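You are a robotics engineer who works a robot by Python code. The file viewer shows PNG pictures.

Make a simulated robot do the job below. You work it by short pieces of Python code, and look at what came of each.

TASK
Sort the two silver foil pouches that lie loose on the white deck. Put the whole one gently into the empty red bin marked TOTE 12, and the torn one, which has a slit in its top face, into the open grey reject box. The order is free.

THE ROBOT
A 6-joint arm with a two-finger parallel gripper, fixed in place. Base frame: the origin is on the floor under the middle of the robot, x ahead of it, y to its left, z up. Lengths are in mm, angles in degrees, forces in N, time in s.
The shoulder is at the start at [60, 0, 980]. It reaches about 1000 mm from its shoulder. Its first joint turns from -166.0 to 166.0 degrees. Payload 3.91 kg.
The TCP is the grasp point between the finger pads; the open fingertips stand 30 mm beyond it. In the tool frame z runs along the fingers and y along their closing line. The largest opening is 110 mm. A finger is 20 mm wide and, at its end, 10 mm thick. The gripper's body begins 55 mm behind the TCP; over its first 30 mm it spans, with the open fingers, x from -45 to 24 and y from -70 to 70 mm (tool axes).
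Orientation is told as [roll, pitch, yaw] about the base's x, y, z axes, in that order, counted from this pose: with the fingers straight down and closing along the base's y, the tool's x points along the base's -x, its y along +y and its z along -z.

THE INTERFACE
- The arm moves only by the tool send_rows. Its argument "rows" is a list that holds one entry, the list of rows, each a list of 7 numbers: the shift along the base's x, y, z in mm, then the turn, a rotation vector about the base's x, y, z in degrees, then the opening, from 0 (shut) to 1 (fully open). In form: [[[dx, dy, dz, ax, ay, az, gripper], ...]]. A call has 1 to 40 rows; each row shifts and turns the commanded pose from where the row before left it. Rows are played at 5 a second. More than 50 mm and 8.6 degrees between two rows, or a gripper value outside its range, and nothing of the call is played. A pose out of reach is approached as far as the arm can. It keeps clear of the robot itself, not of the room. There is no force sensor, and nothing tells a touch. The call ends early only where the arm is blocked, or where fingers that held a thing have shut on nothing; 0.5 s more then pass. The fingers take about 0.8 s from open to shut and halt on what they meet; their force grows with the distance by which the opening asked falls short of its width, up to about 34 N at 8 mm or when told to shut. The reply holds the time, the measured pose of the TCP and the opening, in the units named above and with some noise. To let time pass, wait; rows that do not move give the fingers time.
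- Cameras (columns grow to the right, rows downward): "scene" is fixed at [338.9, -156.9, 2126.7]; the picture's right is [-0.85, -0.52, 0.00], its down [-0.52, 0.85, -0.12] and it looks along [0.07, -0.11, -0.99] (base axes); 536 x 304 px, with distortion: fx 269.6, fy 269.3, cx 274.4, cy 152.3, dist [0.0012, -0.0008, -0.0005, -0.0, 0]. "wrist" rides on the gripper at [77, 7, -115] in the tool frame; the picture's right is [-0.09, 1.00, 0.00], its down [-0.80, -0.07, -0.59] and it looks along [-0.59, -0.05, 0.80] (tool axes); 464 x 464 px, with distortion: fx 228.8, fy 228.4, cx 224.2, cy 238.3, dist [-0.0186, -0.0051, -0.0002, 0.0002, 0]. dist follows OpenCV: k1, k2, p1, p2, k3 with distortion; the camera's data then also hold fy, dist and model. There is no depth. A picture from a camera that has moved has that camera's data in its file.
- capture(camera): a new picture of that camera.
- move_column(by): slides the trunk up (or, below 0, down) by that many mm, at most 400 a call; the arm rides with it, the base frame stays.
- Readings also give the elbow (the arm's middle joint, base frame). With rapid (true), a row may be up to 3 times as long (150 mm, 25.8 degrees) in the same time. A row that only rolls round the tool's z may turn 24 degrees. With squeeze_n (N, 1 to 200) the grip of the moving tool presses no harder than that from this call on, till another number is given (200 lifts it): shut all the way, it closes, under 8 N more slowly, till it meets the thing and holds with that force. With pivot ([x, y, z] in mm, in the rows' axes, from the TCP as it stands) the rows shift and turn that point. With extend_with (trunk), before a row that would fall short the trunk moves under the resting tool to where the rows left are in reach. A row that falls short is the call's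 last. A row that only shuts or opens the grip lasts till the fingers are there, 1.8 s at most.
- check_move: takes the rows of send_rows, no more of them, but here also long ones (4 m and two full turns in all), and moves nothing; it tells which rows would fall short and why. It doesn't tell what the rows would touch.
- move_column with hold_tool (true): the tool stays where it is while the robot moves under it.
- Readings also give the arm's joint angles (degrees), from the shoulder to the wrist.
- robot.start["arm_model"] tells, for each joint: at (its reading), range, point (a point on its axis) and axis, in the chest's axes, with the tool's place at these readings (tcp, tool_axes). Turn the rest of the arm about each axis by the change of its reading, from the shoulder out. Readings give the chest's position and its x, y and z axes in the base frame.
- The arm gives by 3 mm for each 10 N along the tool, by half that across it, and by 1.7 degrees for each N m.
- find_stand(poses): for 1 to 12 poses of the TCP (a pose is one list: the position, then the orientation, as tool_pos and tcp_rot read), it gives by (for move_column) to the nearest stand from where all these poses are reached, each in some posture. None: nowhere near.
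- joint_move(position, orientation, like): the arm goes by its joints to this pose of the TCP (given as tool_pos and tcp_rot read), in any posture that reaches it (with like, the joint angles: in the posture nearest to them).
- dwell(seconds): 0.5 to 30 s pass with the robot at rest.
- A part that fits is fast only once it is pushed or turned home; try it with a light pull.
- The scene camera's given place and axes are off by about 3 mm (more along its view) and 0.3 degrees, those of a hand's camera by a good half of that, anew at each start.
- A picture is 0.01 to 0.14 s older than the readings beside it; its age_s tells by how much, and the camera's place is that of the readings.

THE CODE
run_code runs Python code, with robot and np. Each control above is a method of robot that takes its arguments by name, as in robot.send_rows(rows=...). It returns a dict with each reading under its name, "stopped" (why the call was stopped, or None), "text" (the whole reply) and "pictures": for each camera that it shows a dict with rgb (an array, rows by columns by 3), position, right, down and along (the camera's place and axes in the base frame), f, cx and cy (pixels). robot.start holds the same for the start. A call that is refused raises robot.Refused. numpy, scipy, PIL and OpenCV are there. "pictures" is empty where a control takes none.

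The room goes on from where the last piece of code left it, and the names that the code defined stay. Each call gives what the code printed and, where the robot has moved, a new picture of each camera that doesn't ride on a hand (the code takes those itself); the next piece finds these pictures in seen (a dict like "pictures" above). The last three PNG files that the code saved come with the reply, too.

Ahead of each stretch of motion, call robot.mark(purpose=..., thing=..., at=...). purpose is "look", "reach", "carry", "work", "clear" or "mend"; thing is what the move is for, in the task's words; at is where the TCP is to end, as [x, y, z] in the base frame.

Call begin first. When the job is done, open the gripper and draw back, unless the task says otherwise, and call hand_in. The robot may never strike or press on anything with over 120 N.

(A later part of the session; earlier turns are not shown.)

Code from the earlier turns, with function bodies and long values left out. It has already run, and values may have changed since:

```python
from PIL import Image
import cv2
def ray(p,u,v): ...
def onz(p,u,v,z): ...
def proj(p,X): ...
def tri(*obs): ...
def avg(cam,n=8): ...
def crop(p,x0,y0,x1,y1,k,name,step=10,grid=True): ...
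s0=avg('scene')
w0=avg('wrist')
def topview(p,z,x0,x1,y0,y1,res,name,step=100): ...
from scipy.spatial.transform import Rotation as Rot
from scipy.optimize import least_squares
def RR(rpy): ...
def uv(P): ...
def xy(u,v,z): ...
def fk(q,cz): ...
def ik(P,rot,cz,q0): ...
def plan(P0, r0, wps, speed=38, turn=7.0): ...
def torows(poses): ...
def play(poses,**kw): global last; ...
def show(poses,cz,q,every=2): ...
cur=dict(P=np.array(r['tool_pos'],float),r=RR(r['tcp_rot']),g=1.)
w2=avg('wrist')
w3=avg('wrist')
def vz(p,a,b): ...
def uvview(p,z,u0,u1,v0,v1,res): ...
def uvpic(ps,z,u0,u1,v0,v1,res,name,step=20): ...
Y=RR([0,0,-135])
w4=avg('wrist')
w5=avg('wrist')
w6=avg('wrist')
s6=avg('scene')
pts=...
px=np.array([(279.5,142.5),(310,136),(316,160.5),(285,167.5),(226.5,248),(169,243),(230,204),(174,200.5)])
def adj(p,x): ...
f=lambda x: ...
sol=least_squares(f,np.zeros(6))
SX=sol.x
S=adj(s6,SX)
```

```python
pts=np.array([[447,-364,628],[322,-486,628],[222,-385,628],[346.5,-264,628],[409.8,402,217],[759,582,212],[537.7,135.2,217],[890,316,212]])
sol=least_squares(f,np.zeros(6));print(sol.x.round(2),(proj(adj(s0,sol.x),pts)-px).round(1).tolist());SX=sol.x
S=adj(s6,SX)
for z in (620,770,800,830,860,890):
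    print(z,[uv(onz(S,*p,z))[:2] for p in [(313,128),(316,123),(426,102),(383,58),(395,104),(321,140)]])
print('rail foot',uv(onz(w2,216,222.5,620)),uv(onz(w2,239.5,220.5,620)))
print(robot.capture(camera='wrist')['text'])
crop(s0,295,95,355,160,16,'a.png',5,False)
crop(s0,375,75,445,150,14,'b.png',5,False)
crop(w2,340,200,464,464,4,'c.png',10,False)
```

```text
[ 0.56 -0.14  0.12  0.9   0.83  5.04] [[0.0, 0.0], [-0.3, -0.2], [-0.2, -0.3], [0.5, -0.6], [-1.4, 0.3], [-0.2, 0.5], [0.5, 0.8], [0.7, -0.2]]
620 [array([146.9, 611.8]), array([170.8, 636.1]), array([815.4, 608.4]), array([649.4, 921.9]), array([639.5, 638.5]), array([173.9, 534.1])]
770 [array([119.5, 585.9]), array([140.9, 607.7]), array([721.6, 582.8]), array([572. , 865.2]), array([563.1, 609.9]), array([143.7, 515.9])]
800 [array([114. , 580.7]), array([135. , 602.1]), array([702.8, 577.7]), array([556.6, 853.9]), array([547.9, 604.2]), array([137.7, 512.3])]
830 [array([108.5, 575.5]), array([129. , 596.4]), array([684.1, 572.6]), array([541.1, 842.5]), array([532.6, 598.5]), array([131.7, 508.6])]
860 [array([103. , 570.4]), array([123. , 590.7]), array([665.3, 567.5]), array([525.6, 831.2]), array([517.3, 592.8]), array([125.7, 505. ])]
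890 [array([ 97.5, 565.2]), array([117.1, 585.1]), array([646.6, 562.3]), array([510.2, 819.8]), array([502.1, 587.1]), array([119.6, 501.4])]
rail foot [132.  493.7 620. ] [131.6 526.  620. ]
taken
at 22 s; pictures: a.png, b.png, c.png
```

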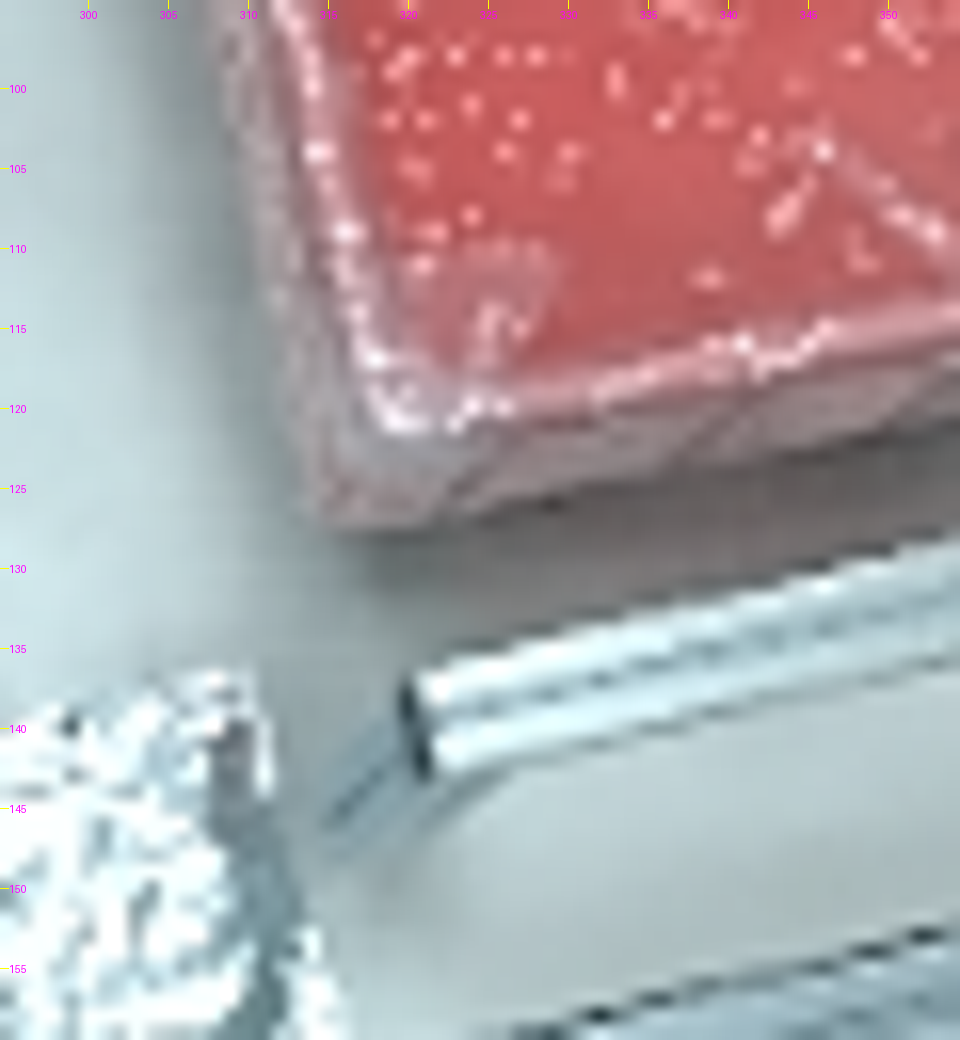

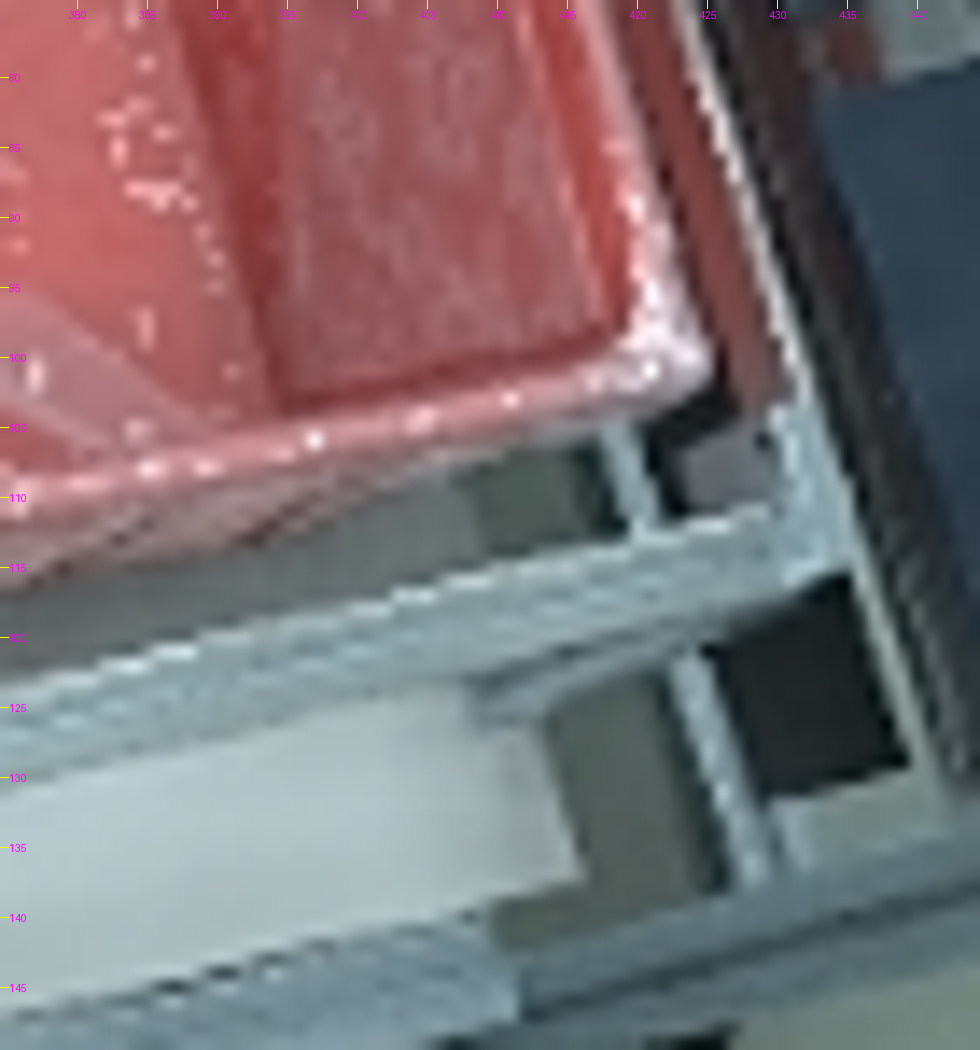

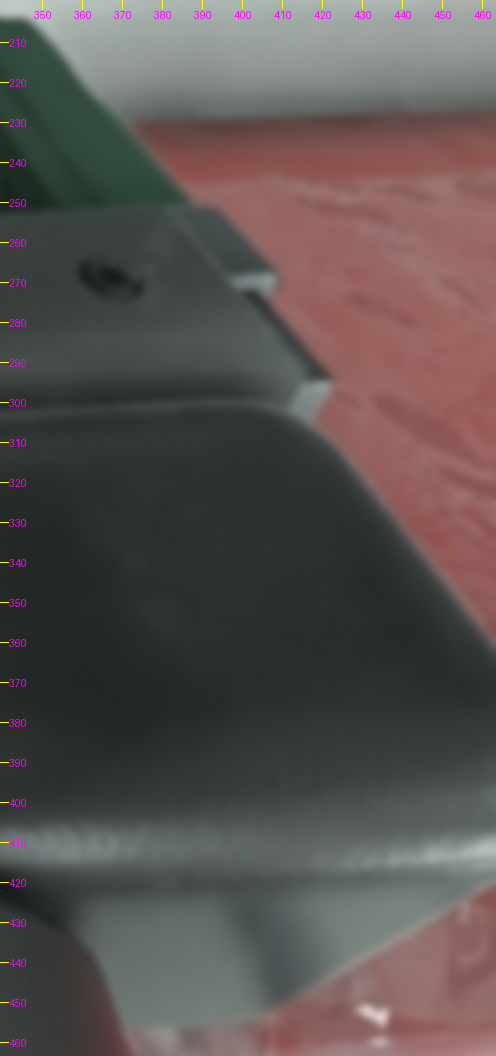

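```python
for z in (1300,1450): print([uv(onz(S,*p,z))[:2] for p in [(287,184),(287,188),(282.5,202),(276,154),(256,195),(271,206)]])
ps=plan(cur['P'],cur['r'],[(xy(22,503,720),Y,0),(xy(24,508,860),Y,0),(xy(70,535,940),Y,0),(xy(190,605,958),Y,0)],speed=32)
show(ps,699,last['joint angles'])
print(robot.check_move(rows=[torows(ps)])['text'])
robot.mark(purpose='carry',thing='whole silver foil pouch',at=list(map(float,xy(305,735,668))))
play(ps)
w7=avg('wrist');s7=avg('scene')
crop(w7,0,0,464,464,2,'a.png',20,False);crop(s7,250,20,440,260,5,'b.png',10,False)
```

```text
[array([-98.2, 343.5]), array([-101. ,  331.6]), array([-124.3,  293.7]), array([-109.5,  441.3]), array([-198.1,  332.8]), array([-161.1,  290.1])]
[array([-103.9,  344.7]), array([-106.2,  335.1]), array([-125.3,  304. ]), array([-113.2,  425. ]), array([-185.8,  336.1]), array([-155.5,  301. ])]
0 [ 335. -375.  665.] [   0.    0. -135.] q [46. 30.  0. 90.  0. 60. 89.] e0 elb [ 182. -125. 1095.] f1 [ 382. -330.  870.]
2 [ 340. -371.  718.] [   0.    0. -135.] q [45. 26.  0. 86.  0. 68. 90.] e0 elb [ 164. -103. 1106.] f1 [ 386. -325.  923.]
4 [ 342. -372.  782.] [   0.    0. -135.] q [45. 23.  0. 80.  0. 77. 90.] e0 elb [ 146.  -86. 1115.] f1 [ 387. -326.  987.]
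6 [ 342. -375.  846.] [   0.    0. -135.] q [45. 21.  0. 72.  0. 87. 90.] e0 elb [ 136.  -76. 1118.] f1 [ 388. -329. 1051.]
8 [ 338. -393.  906.] [   0.    0. -135.] q [47. 22.  0. 61.  0. 97. 88.] e0 elb [ 138.  -83. 1117.] f1 [ 386. -349. 1111.]
10 [ 326. -440.  944.] [   0.    0. -135.] q [ 52.  27.   0.  49.   0. 105.  83.] e0 elb [ 153. -117. 1106.] f1 [ 377. -400. 1149.]
12 [ 310. -501.  955.] [   0.    0. -135.] q [ 57.  34.   0.  36.   0. 110.  78.] e0 elb [ 170. -168. 1083.] f1 [ 364. -465. 1160.]
14 [ 296. -552.  958.] [   0.    0. -135.] q [ 61.  42.   0.  23.  -0. 115.  74.] e2 elb [ 182. -216. 1054.] f1 [ 352. -519. 1162.]
15 [ 293. -562.  958.] [   0.    0. -135.] q [ 61.  43.   0.  22.  -0. 115.  74.] e5 elb [ 183. -223. 1049.] f1 [ 349. -527. 1160.]
would fall short: row 16 (row 16: joint 5 at its end (1 is at the shoulder); short by 11.0 mm and 0.0 degrees; the last pose is in reach with the trunk moved by 100.0 mm; with extend_with the robot looks for a place from which the rows are in reach)
t: 25.2
tool_pos: [296.9, -554.9, 956.4]
tcp_rot: [0.0, 0.2, -135.1]
opening: 6.1
joint angles: [60.7, 42.0, 0.0, 22.6, 0.2, 115.3, 74.5]
elbow: [182.7, -220.8, 1052.7]
out of reach, approached as far as the arm can: row 16 (row 16: joint 5 at its end (1 is at the shoulder); short by 9.0 mm and 0.0 degrees)
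joints allow a turn about the tool's z of: [90.0, -240.0]
trunk travel left (down, up): [-115.0, 425.0]
chest position: [0.0, -1.5, 698.5]
chest axes: [[1.0, 0.0, -0.0004], [0.0, 1.0, 0.0019], [0.0004, -0.0019, 1.0]]
at 28 s; pictures: scene, a.png, b.png
```

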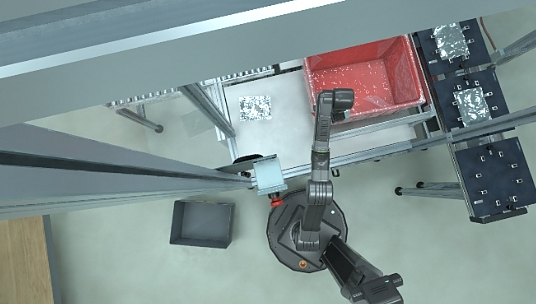

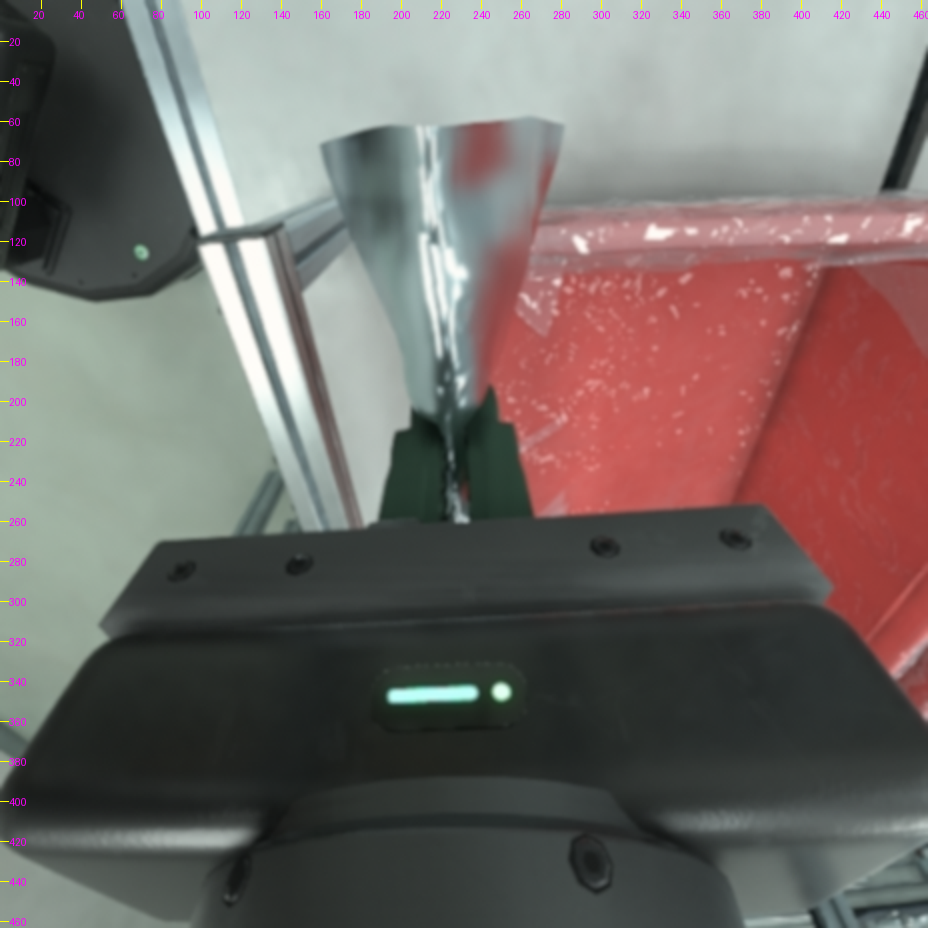

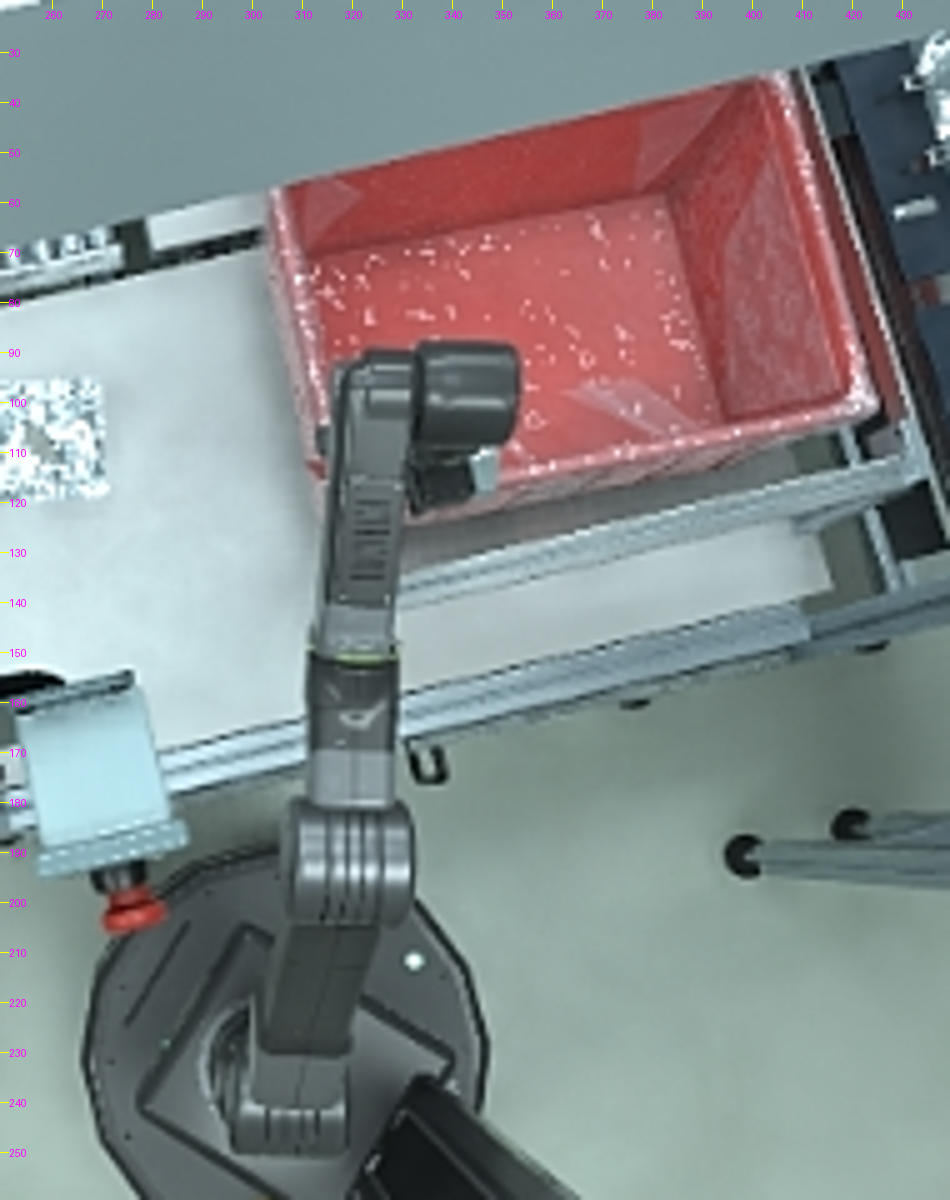

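```python
S=adj(s0,SX)
X,e=tri((w7,116,119),(S,321.3,140));print('rail top',uv(X),e)
for z in (620,800,820,840,860,880):
    print(z,'w7 rim out/hi/in',[uv(onz(w7,*p,z))[:2] for p in [(330,101),(330,115),(330,123),(330,131),(455,332),(412,133),(367,250)]],'scene',[uv(onz(S,*p,z))[:2] for p in [(314.3,104),(316.3,104),(340,116),(340,118.5),(419,88)]],'rail',[uv(onz(w7,*p,z))[1] for p in [(101,125),(134,122)]])
for (u,v) in ((290,730),(300,740),(290,750),(300,760),(330,720)):
  for cz in (900,950,1000,1050):
    q,e=ik(xy(u,v,675),Y,cz,last['joint angles']);k=fk(q,cz)
    a,b=uv(k['f0']),uv(k['f1'])
    t=(615-a[1])/(b[1]-a[1])
    q2,e2=ik(xy(u-10,v-15,930),Y,cz,last['joint angles'])
    print(u,v,cz,q.round(),'e%.0f'%e,'forearm at rim',(a+t*(b-a)).round(),'hover q3 %.0f e%.0f'%(q2[3],e2))
crop(w7,230,70,464,380,4,'a.png',10,False)
```

```text
rail top [130.  507.3 838.8] [1.3, 1.3]
620 w7 rim out/hi/in [array([158.2, 786.8]), array([180.2, 790.5]), array([193.4, 792.7]), array([207.1, 795. ]), array([ 933.6, 1384.5]), array([222.1, 949.4]), array([502.6, 941.4])] scene [array([189. , 746.6]), array([200.2, 743.9]), array([314.4, 643.8]), array([310.7, 629.6]), array([800.7, 697.7])] rail [np.float64(381.3), np.float64(442.5)]
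800 w7 rim out/hi/in [array([136.4, 716. ]), array([149.6, 718.2]), array([157.6, 719.5]), array([165.8, 720.9]), array([ 602.4, 1075.2]), array([174.8, 813.7]), array([343.4, 808.9])] scene [array([151. , 699.4]), array([160.9, 697.1]), array([261.5, 608.9]), array([258.2, 596.4]), array([689.9, 656.4])] rail [np.float64(472.3), np.float64(509.1)]
820 w7 rim out/hi/in [array([134. , 708.1]), array([146.2, 710.2]), array([153.6, 711.4]), array([161.2, 712.7]), array([ 565.6, 1040.8]), array([169.6, 798.6]), array([325.7, 794.2])] scene [array([146.8, 694.2]), array([156.5, 691.9]), array([255.6, 605. ]), array([252.4, 592.7]), array([677.6, 651.8])] rail [np.float64(482.4), np.float64(516.5)]
840 w7 rim out/hi/in [array([131.6, 700.2]), array([142.8, 702.1]), array([149.6, 703.3]), array([156.6, 704.5]), array([ 528.8, 1006.5]), array([164.3, 783.6]), array([308. , 779.4])] scene [array([142.6, 689. ]), array([152.1, 686.7]), array([249.8, 601.1]), array([246.5, 589. ]), array([665.3, 647.2])] rail [np.float64(492.5), np.float64(523.9)]
860 w7 rim out/hi/in [array([129.1, 692.4]), array([139.4, 694.1]), array([145.6, 695.1]), array([152. , 696.2]), array([492. , 972.1]), array([159.1, 768.5]), array([290.3, 764.7])] scene [array([138.4, 683.7]), array([147.8, 681.5]), array([243.9, 597.2]), array([240.7, 585.3]), array([653. , 642.6])] rail [np.float64(502.6), np.float64(531.3)]
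880 w7 rim out/hi/in [array([126.7, 684.5]), array([136. , 686.1]), array([141.6, 687. ]), array([147.4, 688. ]), array([455.2, 937.7]), array([153.8, 753.4]), array([272.6, 750. ])] scene [array([134.1, 678.5]), array([143.4, 676.3]), array([238. , 593.3]), array([234.9, 581.6]), array([640.7, 638. ])] rail [np.float64(512.7), np.float64(538.7)]
290 730 900 [66. 83.  0. 20.  0. 78. 69.] e0 forearm at rim [176. 615. 912.] hover q3 9 e0
290 730 950 [66. 87.  0. 18.  0. 75. 69.] e0 forearm at rim [176. 615. 920.] hover q3 18 e0
290 730 1000 [66. 92.  0. 15.  0. 73. 69.] e0 forearm at rim [176. 615. 926.] hover q3 23 e0
290 730 1050 [66. 98.  0.  9.  0. 72. 69.] e0 forearm at rim [176. 615. 927.] hover q3 26 e0
300 740 900 [66. 86.  0. 12.  0. 82. 69.] e0 forearm at rim [181. 615. 903.] hover q3 2 e3
300 740 950 [66. 90.  0. 11.  0. 79. 69.] e0 forearm at rim [181. 615. 911.] hover q3 10 e0
300 740 1000 [66. 96.  0.  6.  0. 78. 69.] e0 forearm at rim [181. 615. 914.] hover q3 16 e0
300 740 1050 [ 66. 101.   0.   2.  -0.  76.  69.] e4 forearm at rim [181. 615. 918.] hover q3 20 e0
290 750 900 [65. 87.  0.  9.  0. 83. 70.] e0 forearm at rim [170. 615. 899.] hover q3 2 e7
290 750 950 [65. 92.  0.  7.  0. 81. 70.] e0 forearm at rim [170. 615. 907.] hover q3 6 e0
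290 750 1000 [65. 98.  0.  2.  0. 80. 70.] e0 forearm at rim [170. 615. 909.] hover q3 13 e0
290 750 1050 [ 65. 101.   0.   2.  -0.  76.  70.] e8 forearm at rim [170. 615. 919.] hover q3 17 e0
300 760 900 [66. 91.  0.  2. -0. 87. 69.] e4 forearm at rim [175. 615. 888.] hover q3 2 e18
300 760 950 [66. 94.  0.  2. -0. 83. 69.] e6 forearm at rim [175. 615. 899.] hover q3 2 e7
300 760 1000 [66. 98.  0.  2. -0. 79. 69.] e11 forearm at rim [174. 615. 910.] hover q3 4 e0
300 760 1050 [ 66. 101.   0.   2.  -0.  75.  69.] e18 forearm at rim [174. 615. 920.] hover q3 9 e0
330 720 900 [69. 85.  0. 15.  0. 80. 66.] e0 forearm at rim [212. 615. 904.] hover q3 2 e0
330 720 950 [69. 89.  0. 13.  0. 78. 66.] e0 forearm at rim [212. 615. 911.] hover q3 12 e0
330 720 1000 [69. 95.  0.  9.  0. 76. 66.] e0 forearm at rim [212. 615. 915.] hover q3 18 e0
330 720 1050 [ 69. 102.   0.   2.  -0.  76.  66.] e1 forearm at rim [212. 615. 915.] hover q3 22 e0
at 28 s; pictures: a.png
```

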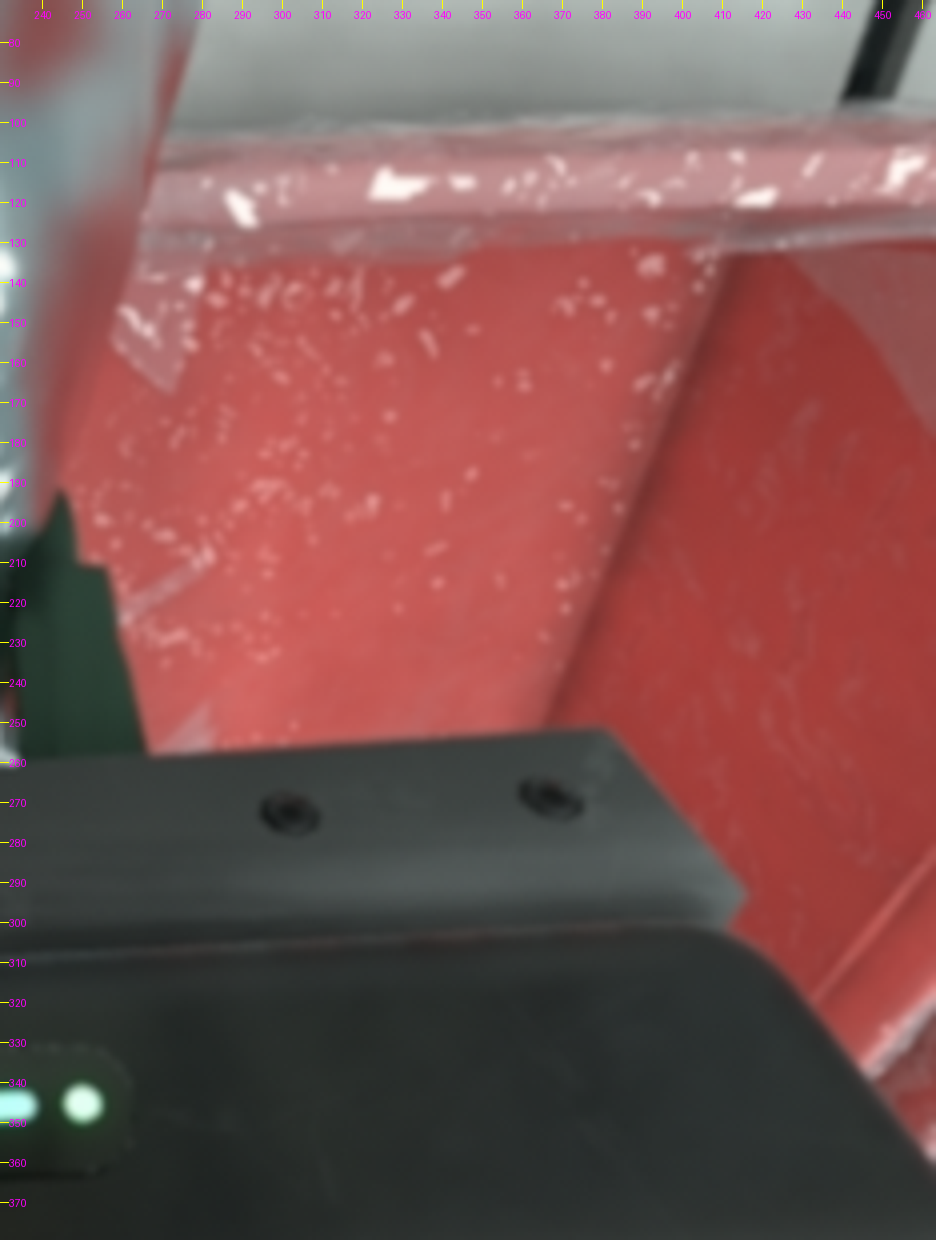

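```python
robot.mark(purpose='carry',thing='whole silver foil pouch',at=list(map(float,xy(292,730,676))))
r=robot.move_column(by=300,hold_tool=True);print(r['text'])
cur.update(P=np.array(r['tool_pos'],float),r=RR(r['tcp_rot']))
ps=plan(cur['P'],cur['r'],[(xy(272,705,945),Y,0),(xy(292,730,885),Y,0),(xy(292,730,705),Y,0)],speed=32)
c=robot.check_move(rows=[torows(ps)])['text'];print(c)
if c.startswith('every') and not r['stopped'] and r['opening']>2:
    play(ps)
w8=avg('wrist');s8=avg('scene')
crop(w8,0,0,464,464,2,'a.png',20,False);crop(s8,250,20,440,260,5,'b.png',10,False)
```

```text
t: 32.8
tool_pos: [297.4, -554.7, 953.6]
tcp_rot: [0.0, 0.2, -135.1]
opening: 6.0
joint angles: [60.7, 46.4, 0.0, 63.8, 0.2, 69.6, 74.3]
elbow: [195.6, -241.5, 1333.9]
trunk travel left (down, up): [-415.0, 125.0]
chest position: [1.1, -1.4, 1000.1]
chest axes: [[1.0, 0.0, -0.0005], [0.0, 1.0, 0.002], [0.0005, -0.002, 1.0]]
every row is in reach
t: 36.6
tool_pos: [309.8, -722.0, 711.4]
tcp_rot: [0.0, 1.1, -135.4]
opening: 6.0
joint angles: [66.3, 88.0, 0.0, 17.7, 1.0, 74.5, 68.8]
elbow: [230.6, -393.5, 1065.2]
joints allow a turn about the tool's z of: [100.0, -240.0]
trunk travel left (down, up): [-415.0, 125.0]
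chest position: [1.0, -1.7, 1000.2]
chest axes: [[1.0, 0.0001, -0.0004], [-0.0001, 1.0, 0.0023], [0.0004, -0.0023, 1.0]]
at 39 s; pictures: scene, a.png, b.png
```

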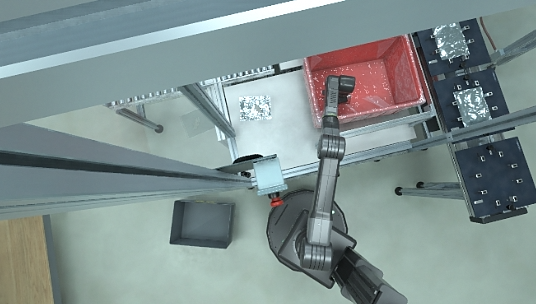

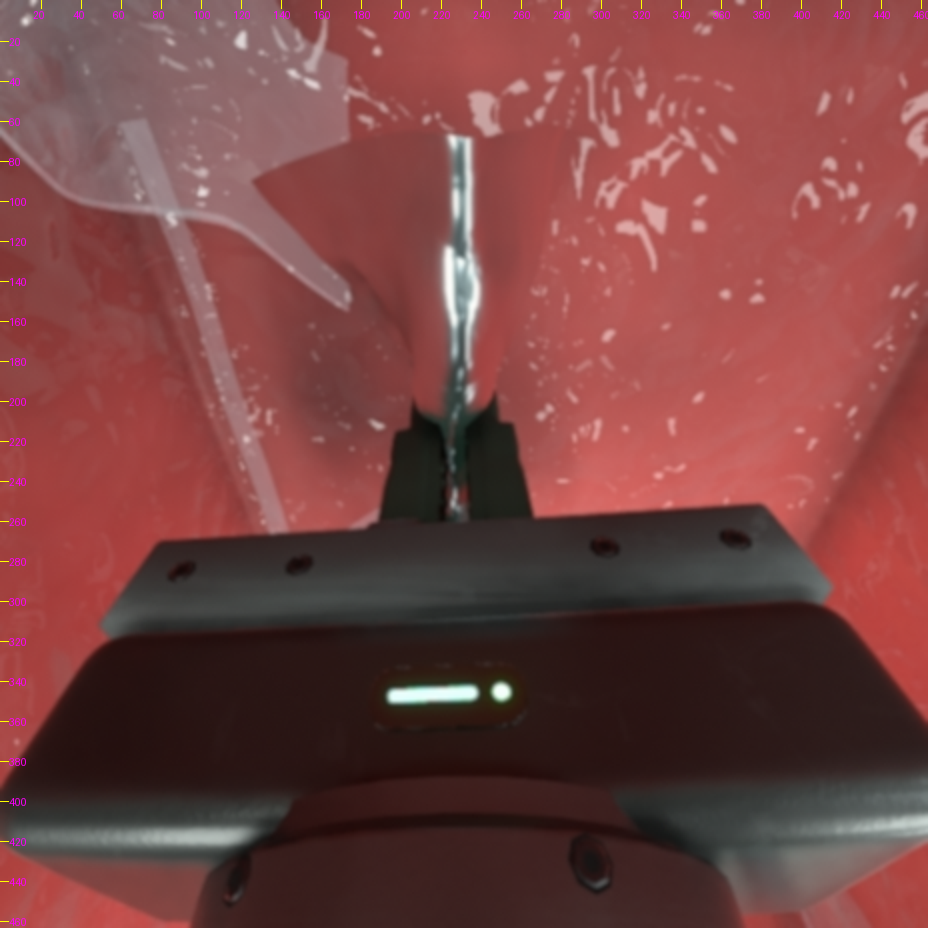

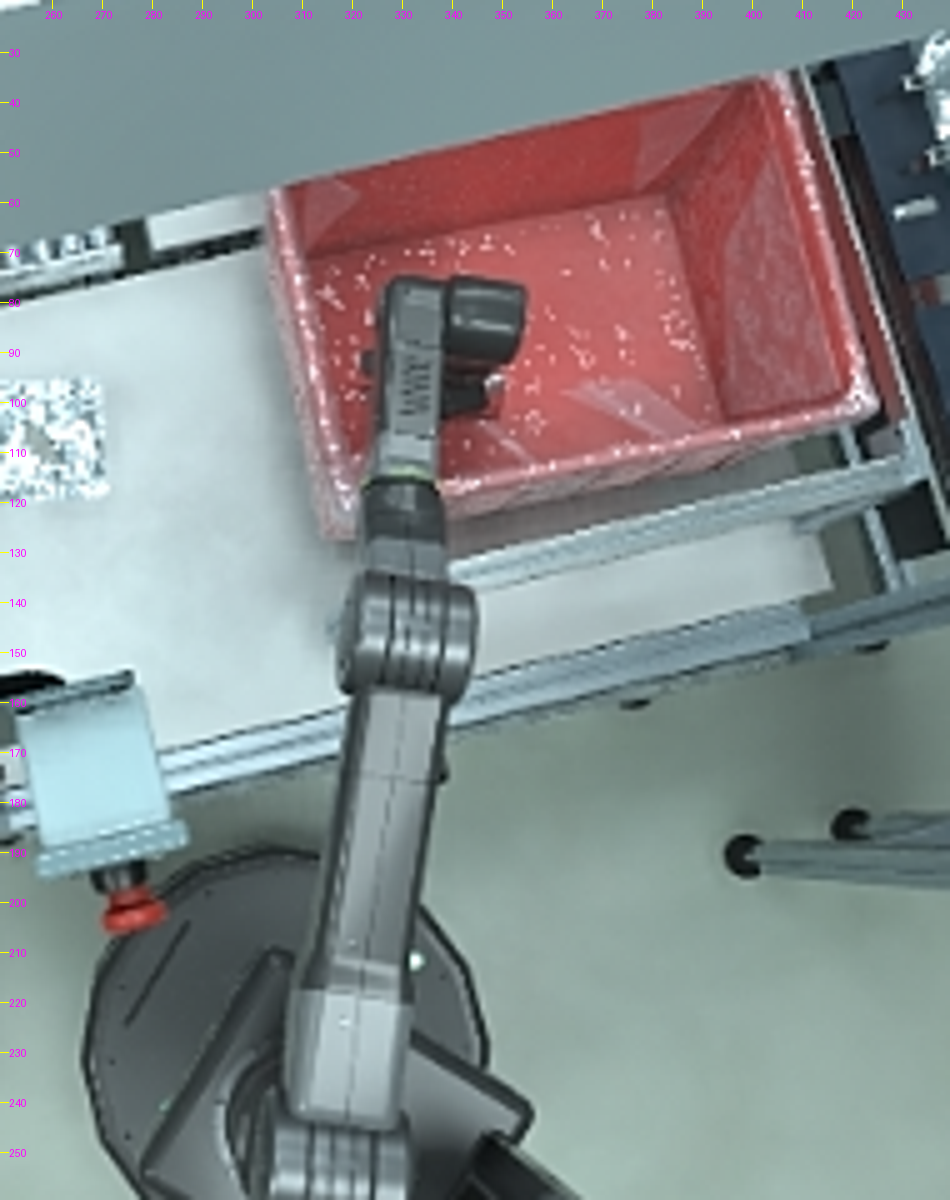

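```python
def campose(p,ref=w3,refP=np.array([332.2,-377.0,667.6]),refR=RR([-0.3,0,-135.1])):
    M=np.stack([p['right'],p['down'],p['along']],1);M0=np.stack([ref['right'],ref['down'],ref['along']],1)
    d=Rot.from_matrix(M@M0.T)
    return (p['position']+d.apply(refP-ref['position'])).round(1),(d*refR).as_euler('xyz',degrees=True).round(2)
w8b=avg('wrist',16)
print(campose(w7),campose(w8),campose(w8b),cur['P'])
for z in (620,630,640,660,680):
    print(z,[uv(onz(w8b,*p,z))[:2] for p in [(462,152),(410,268),(68,140),(122,262)]],[uv(onz(w7,*p,z))[:2] for p in [(412,133),(367,250)]],[uv(onz(S,*p,z))[:2] for p in [(312,70),(350,63.5),(383,58)]])
q=dict(w8b);a=w8b['rgb'].astype(float);g=a.mean(2)
q['rgb']=np.dstack([cv2.createCLAHE(4,(4,4)).apply(g.astype('u1'))]*3)
crop(q,0,0,464,300,3,'a.png',20,False);crop(w8b,0,0,464,300,3,'b.png',20,False)
d=np.abs(s8['rgb'].astype(int)-s0['rgb']).clip(0,85)*3
Image.fromarray(d.astype('u1')[10:200,250:470]).resize((1100,950),Image.NEAREST).save('c.png')
```

```text
(array([ 297. , -553.5,  955.7]), array([   0.13,    0.25, -135.16])) (array([ 307.3, -720.7,  709.8]), array([  -0.04,    0.95, -135.47])) (array([ 307.3, -720.8,  709.8]), array([  -0.04,    0.92, -135.47])) [ 309.71277016 -722.66313037  705.        ]
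620 [array([287.9, 941.3]), array([429. , 945.8]), array([246.8, 597.4]), array([386.2, 595.3])] [array([222.1, 949.4]), array([502.6, 941.4])] [array([226.6, 948.1]), array([452.7, 934.6]), array([649.4, 921.9])]
630 [array([284.4, 931.3]), array([418.6, 935.6]), array([245.3, 604.1]), array([377.9, 602.1])] [array([219.5, 941.9]), array([493.8, 934. ])] [array([224.2, 944.1]), array([448.8, 930.7]), array([644.2, 918.1])]
640 [array([281. , 921.3]), array([408.3, 925.4]), array([243.8, 610.8]), array([369.7, 608.9])] [array([216.9, 934.4]), array([484.9, 926.7])] [array([221.9, 940.2]), array([444.9, 926.8]), array([639. , 914.3])]
660 [array([274. , 901.4]), array([387.6, 905. ]), array([240.8, 624.2]), array([353.2, 622.5])] [array([211.6, 919.3]), array([467.2, 911.9])] [array([217.2, 932.3]), array([437.2, 919.1]), array([628.7, 906.8])]
680 [array([267. , 881.4]), array([367. , 884.6]), array([237.9, 637.7]), array([336.6, 636.1])] [array([206.4, 904.2]), array([449.5, 897.2])] [array([212.4, 924.4]), array([429.5, 911.4]), array([618.4, 899.2])]
at 45 s; pictures: a.png, b.png, c.png
```

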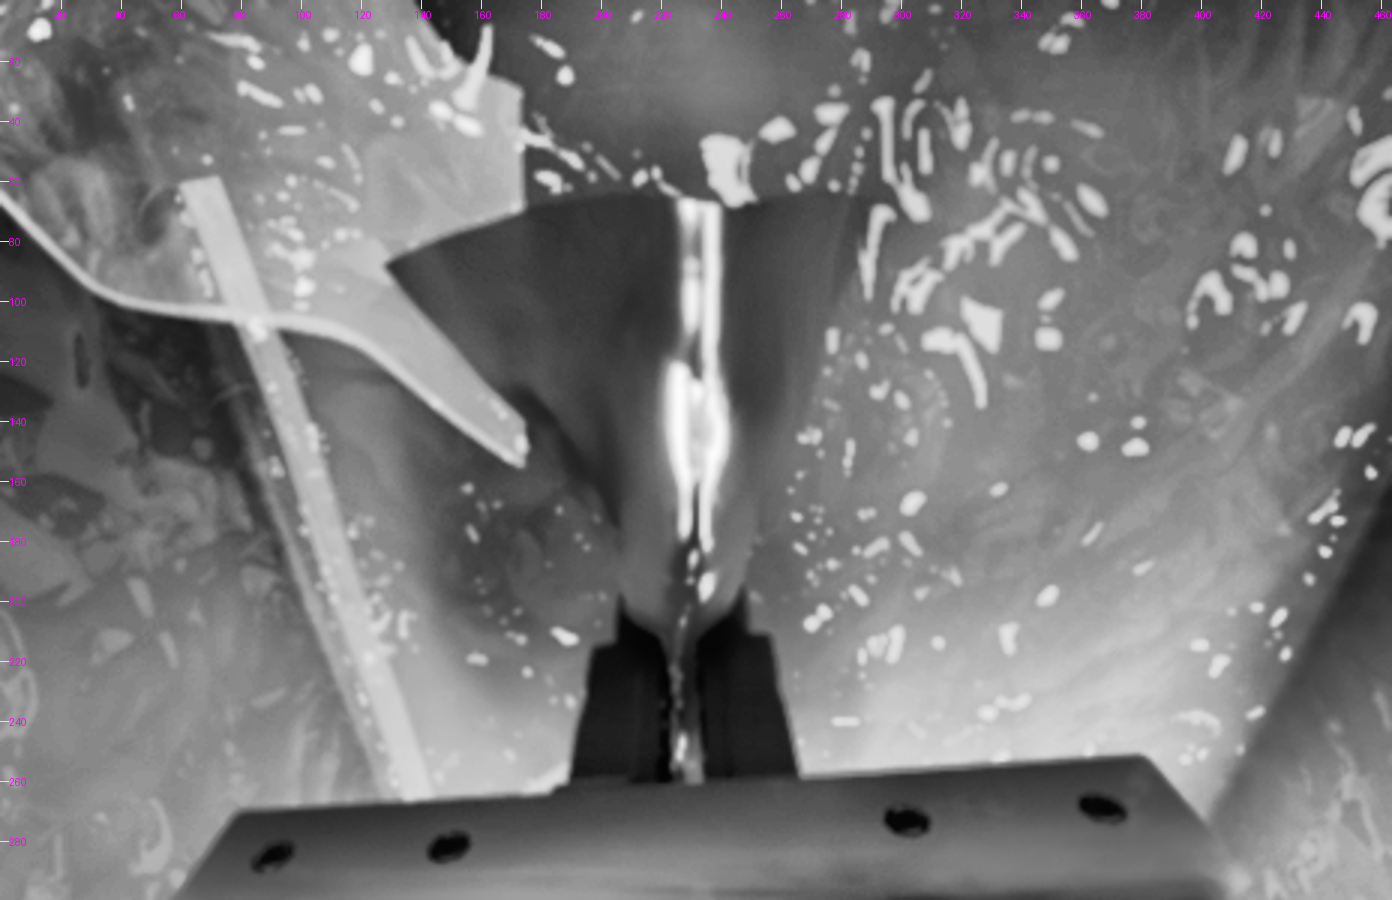

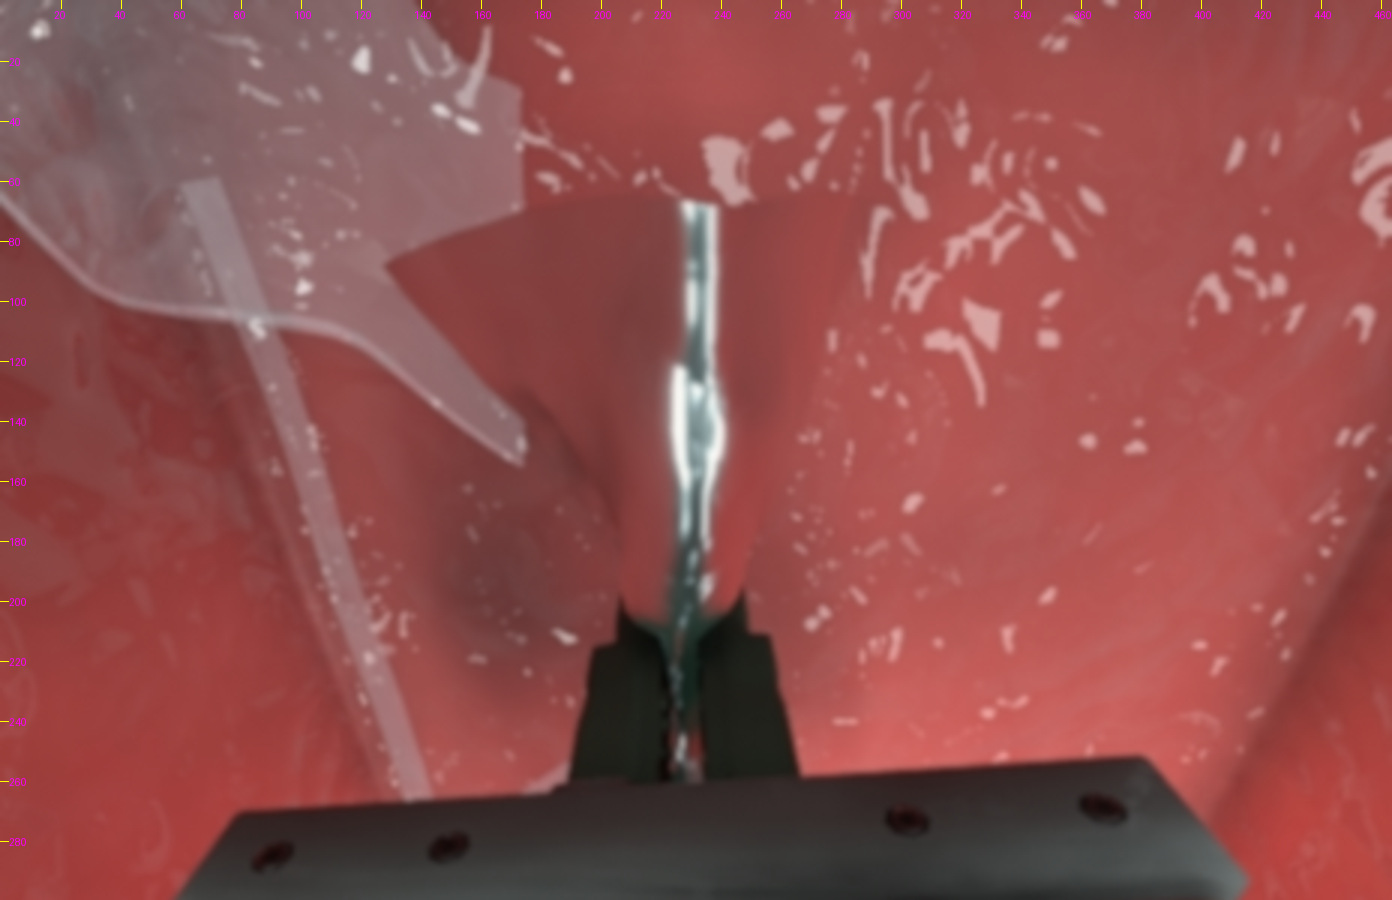

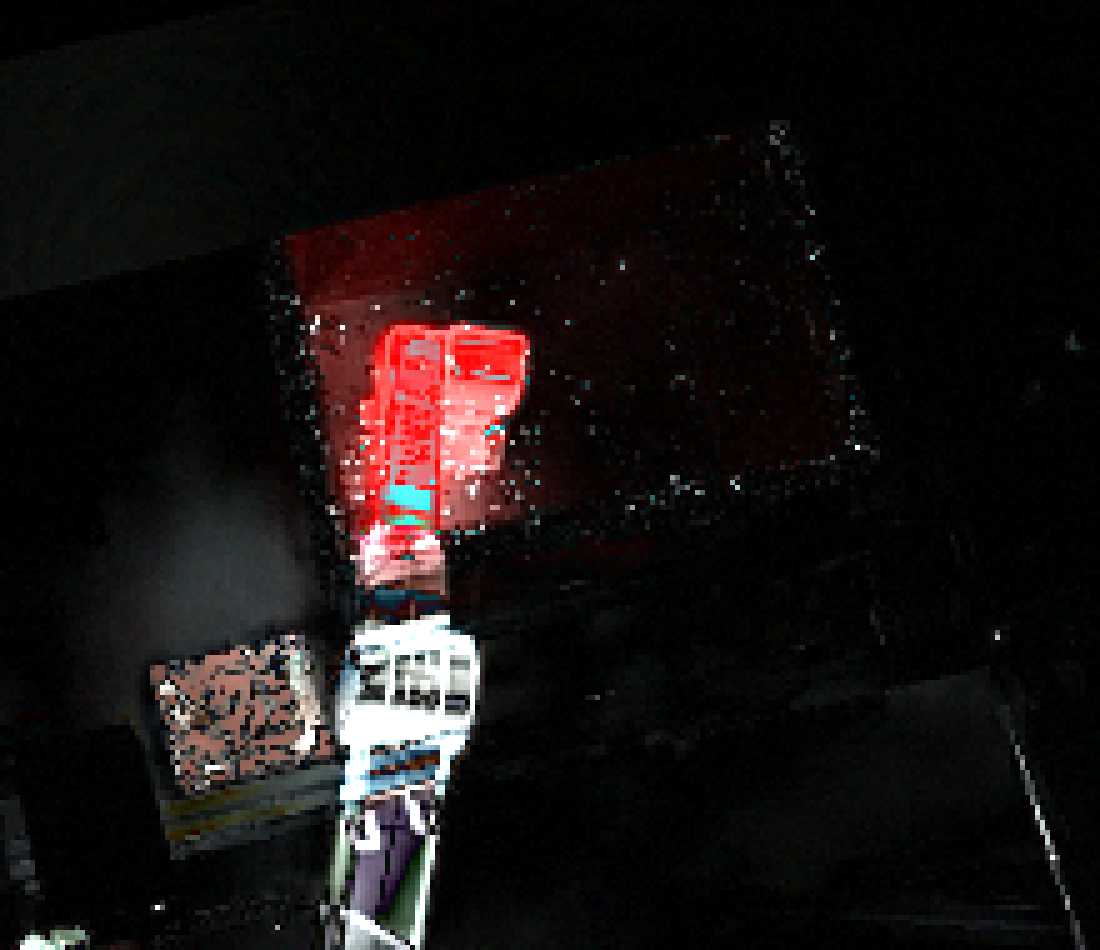

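```python
X,e=tri((w7,272,167),(w8b,174,153));print(uv(X),e)
X,e=tri((w7,272,167),(w8b,174,153),(S,329.5,111));print(uv(X),e)
X,e=tri((w7,257,155),(w8b,118,112));print(uv(X),e)
for z in (630,660,700,740,780): print(z,[uv(onz(w8b,*p,z))[:2] for p in [(35,98),(0,63),(173,30),(138,0),(66,60),(136,265),(127,88)]],uv(onz(S,329.5,111,z))[:2],uv(onz(S,321,111,z))[:2],uv(onz(S,362,98,z))[:2],uv(onz(S,346,103,z))[:2])
w8c=avg('wrist',4);print(campose(w8c))
d=np.abs(w8c['rgb'].astype(int)-w8['rgb']).clip(0,50)*5
Image.fromarray(d.astype('u1')).resize((928,928)).save('a.png')
q=dict(s0);q['rgb']=np.dstack([cv2.createCLAHE(4,(8,8)).apply(s0['rgb'][...,1].copy())]*3)
crop(q,295,25,435,135,9,'b.png',10,False)
crop(s8,300,60,380,140,12,'c.png',10,False)
```

```text
[263.  688.9 630.3] [1.3, 1.3]
[263.9 687.6 624.6] [2.6, 1.8, 2.7]
[230.  658.7 646.3] [1.3, 1.3]
630 [array([213.8, 593.1]), array([189.9, 579.1]), array([187.4, 704.5]), array([170.8, 686. ]), array([194.7, 627.4]), array([383.9, 616.7]), array([215.6, 664.4])] [260.9 684. ] [213.8 695.2] [461.1 714.6] [364.5 707.4]
660 [array([214.2, 614.9]), array([193.9, 603.1]), array([191.8, 709.3]), array([177.7, 693.6]), array([197.9, 644. ]), array([358.2, 634.9]), array([215.7, 675.3])] [253.1 677.3] [207.  688.4] [449.3 707.3] [354.6 700.3]
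700 [array([214.6, 644. ]), array([199.2, 635. ]), array([197.6, 715.6]), array([186.9, 703.7]), array([202.3, 666. ]), array([324. , 659.2]), array([215.8, 689.8])] [242.7 668.4] [197.8 679.2] [433.6 697.6] [341.4 690.8]
740 [array([215.1, 673. ]), array([204.5, 666.9]), array([203.5, 721.9]), array([196.2, 713.8]), array([206.6, 688.1]), array([289.7, 683.4]), array([215.8, 704.3])] [232.3 659.5] [188.7 670. ] [417.8 687.9] [328.3 681.3]
780 [array([215.5, 702.1]), array([209.9, 698.8]), array([209.3, 728.3]), array([205.4, 723.9]), array([211. , 710.2]), array([255.5, 707.7]), array([215.9, 718.9])] [221.9 650.7] [179.5 660.8] [402.1 678.2] [315.1 671.8]
(array([ 307.3, -720.8,  709.8]), array([  -0.03,    0.92, -135.46]))
at 49 s; pictures: a.png, b.png, c.png
```

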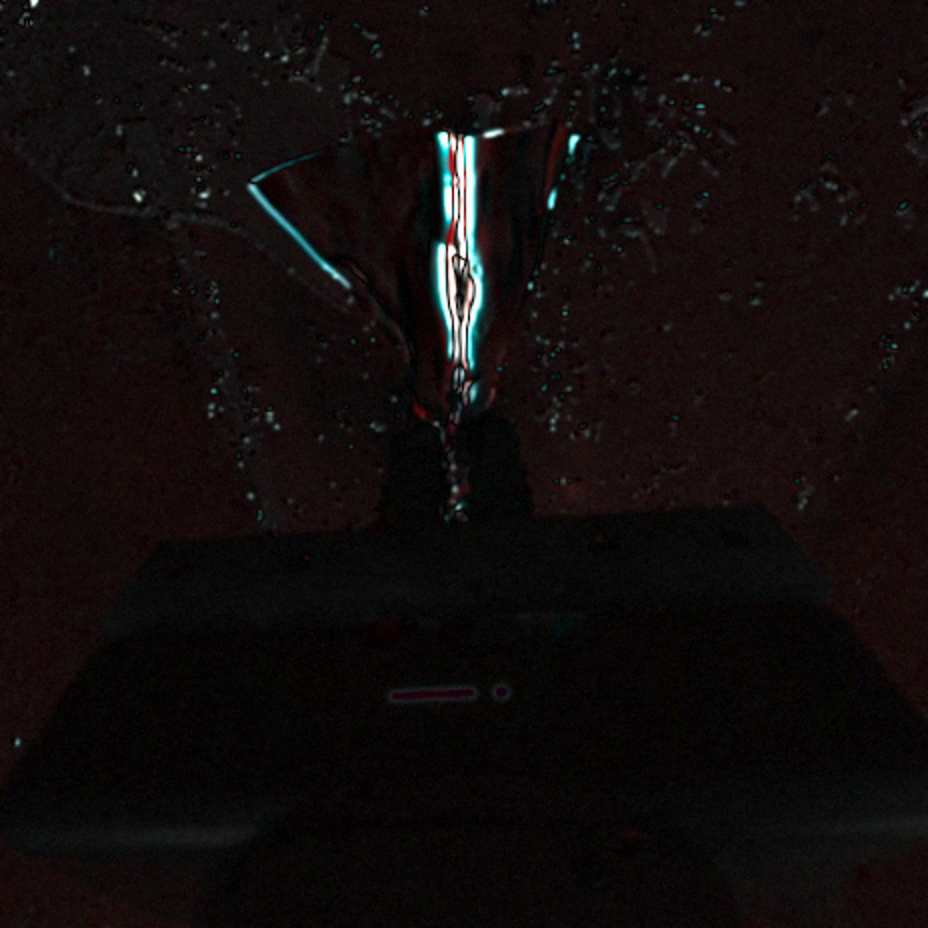

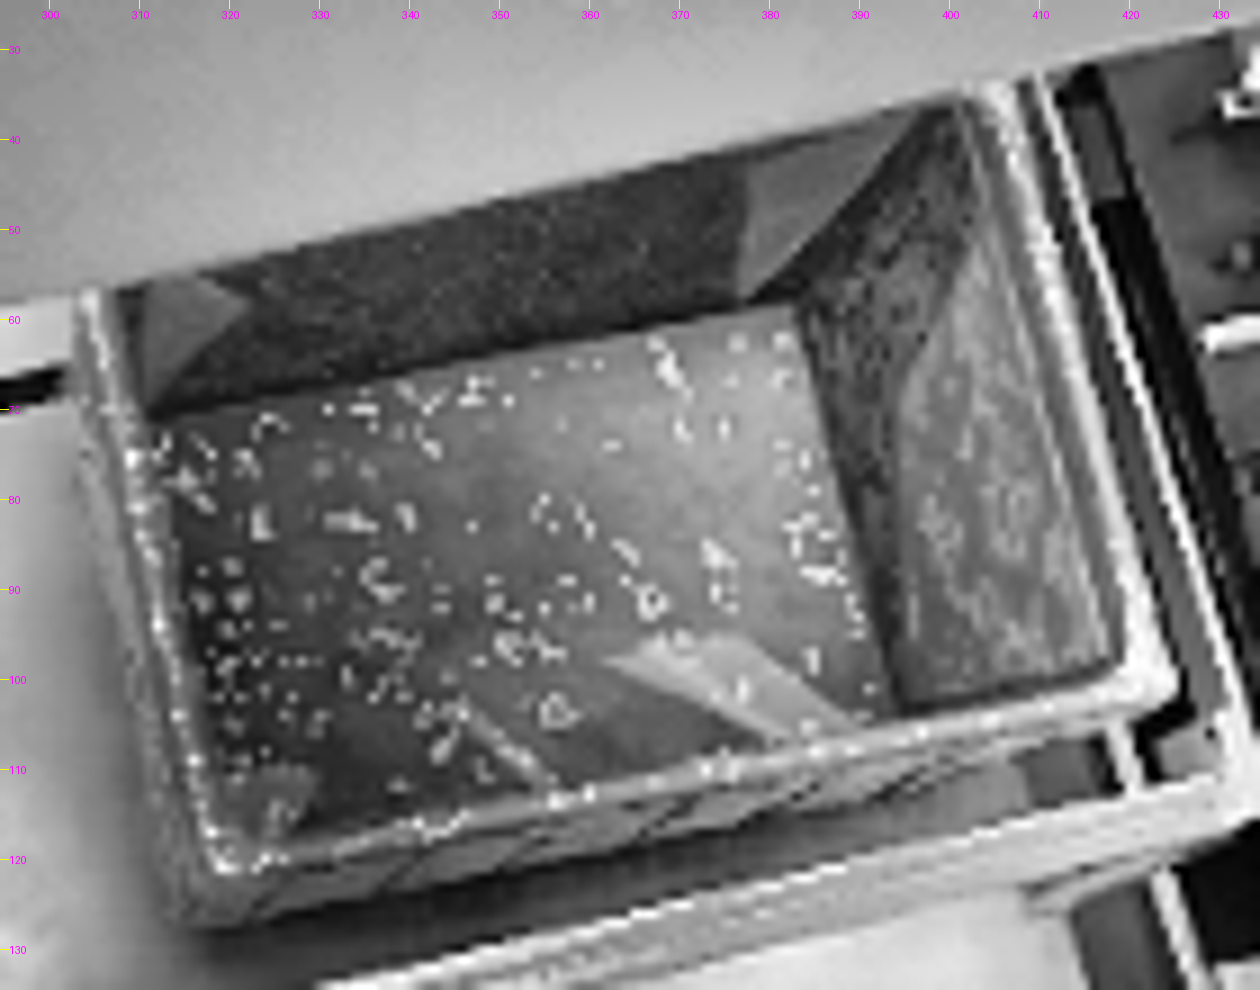

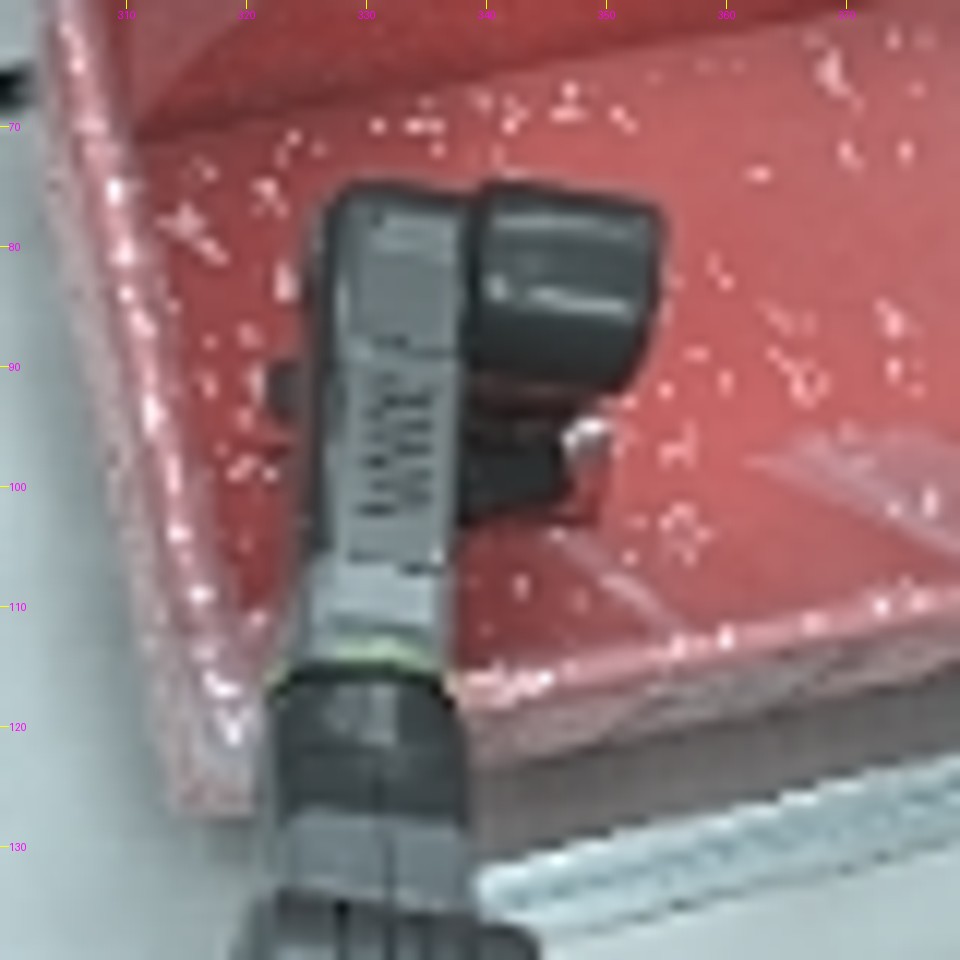

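```python
play([(xy(292,729,702),Y,0),(xy(292,728,699),Y,0),(xy(292,728,696),Y,0)])
print(uv(last['tool_pos']), ik(cur['P'],Y,1000,last['joint angles'])[0].round(1))
w9=avg('wrist',3);print(campose(w9))
crop(w9,0,0,464,300,3,'a.png',20,False)
```

```text
t: 53.0
tool_pos: [310.3, -720.7, 707.8]
tcp_rot: [-0.1, 2.2, -135.6]
opening: 6.0
joint angles: [66.5, 88.9, 0.0, 16.2, 2.0, 75.8, 68.7]
elbow: [230.8, -393.7, 1056.5]
joints allow a turn about the tool's z of: [100.0, -240.0]
trunk travel left (down, up): [-415.0, 125.0]
chest position: [0.8, -1.2, 1000.2]
chest axes: [[1.0, 0.0001, -0.0001], [-0.0001, 1.0, 0.0017], [0.0001, -0.0017, 1.0]]
[290.2 729.  707.8] [66.1 89.6  0.  17.1  0.  73.2 68.9]
(array([ 308.5, -720.6,  708.7]), array([  -0.22,    2.22, -135.81]))
at 54 s; pictures: scene, a.png
```

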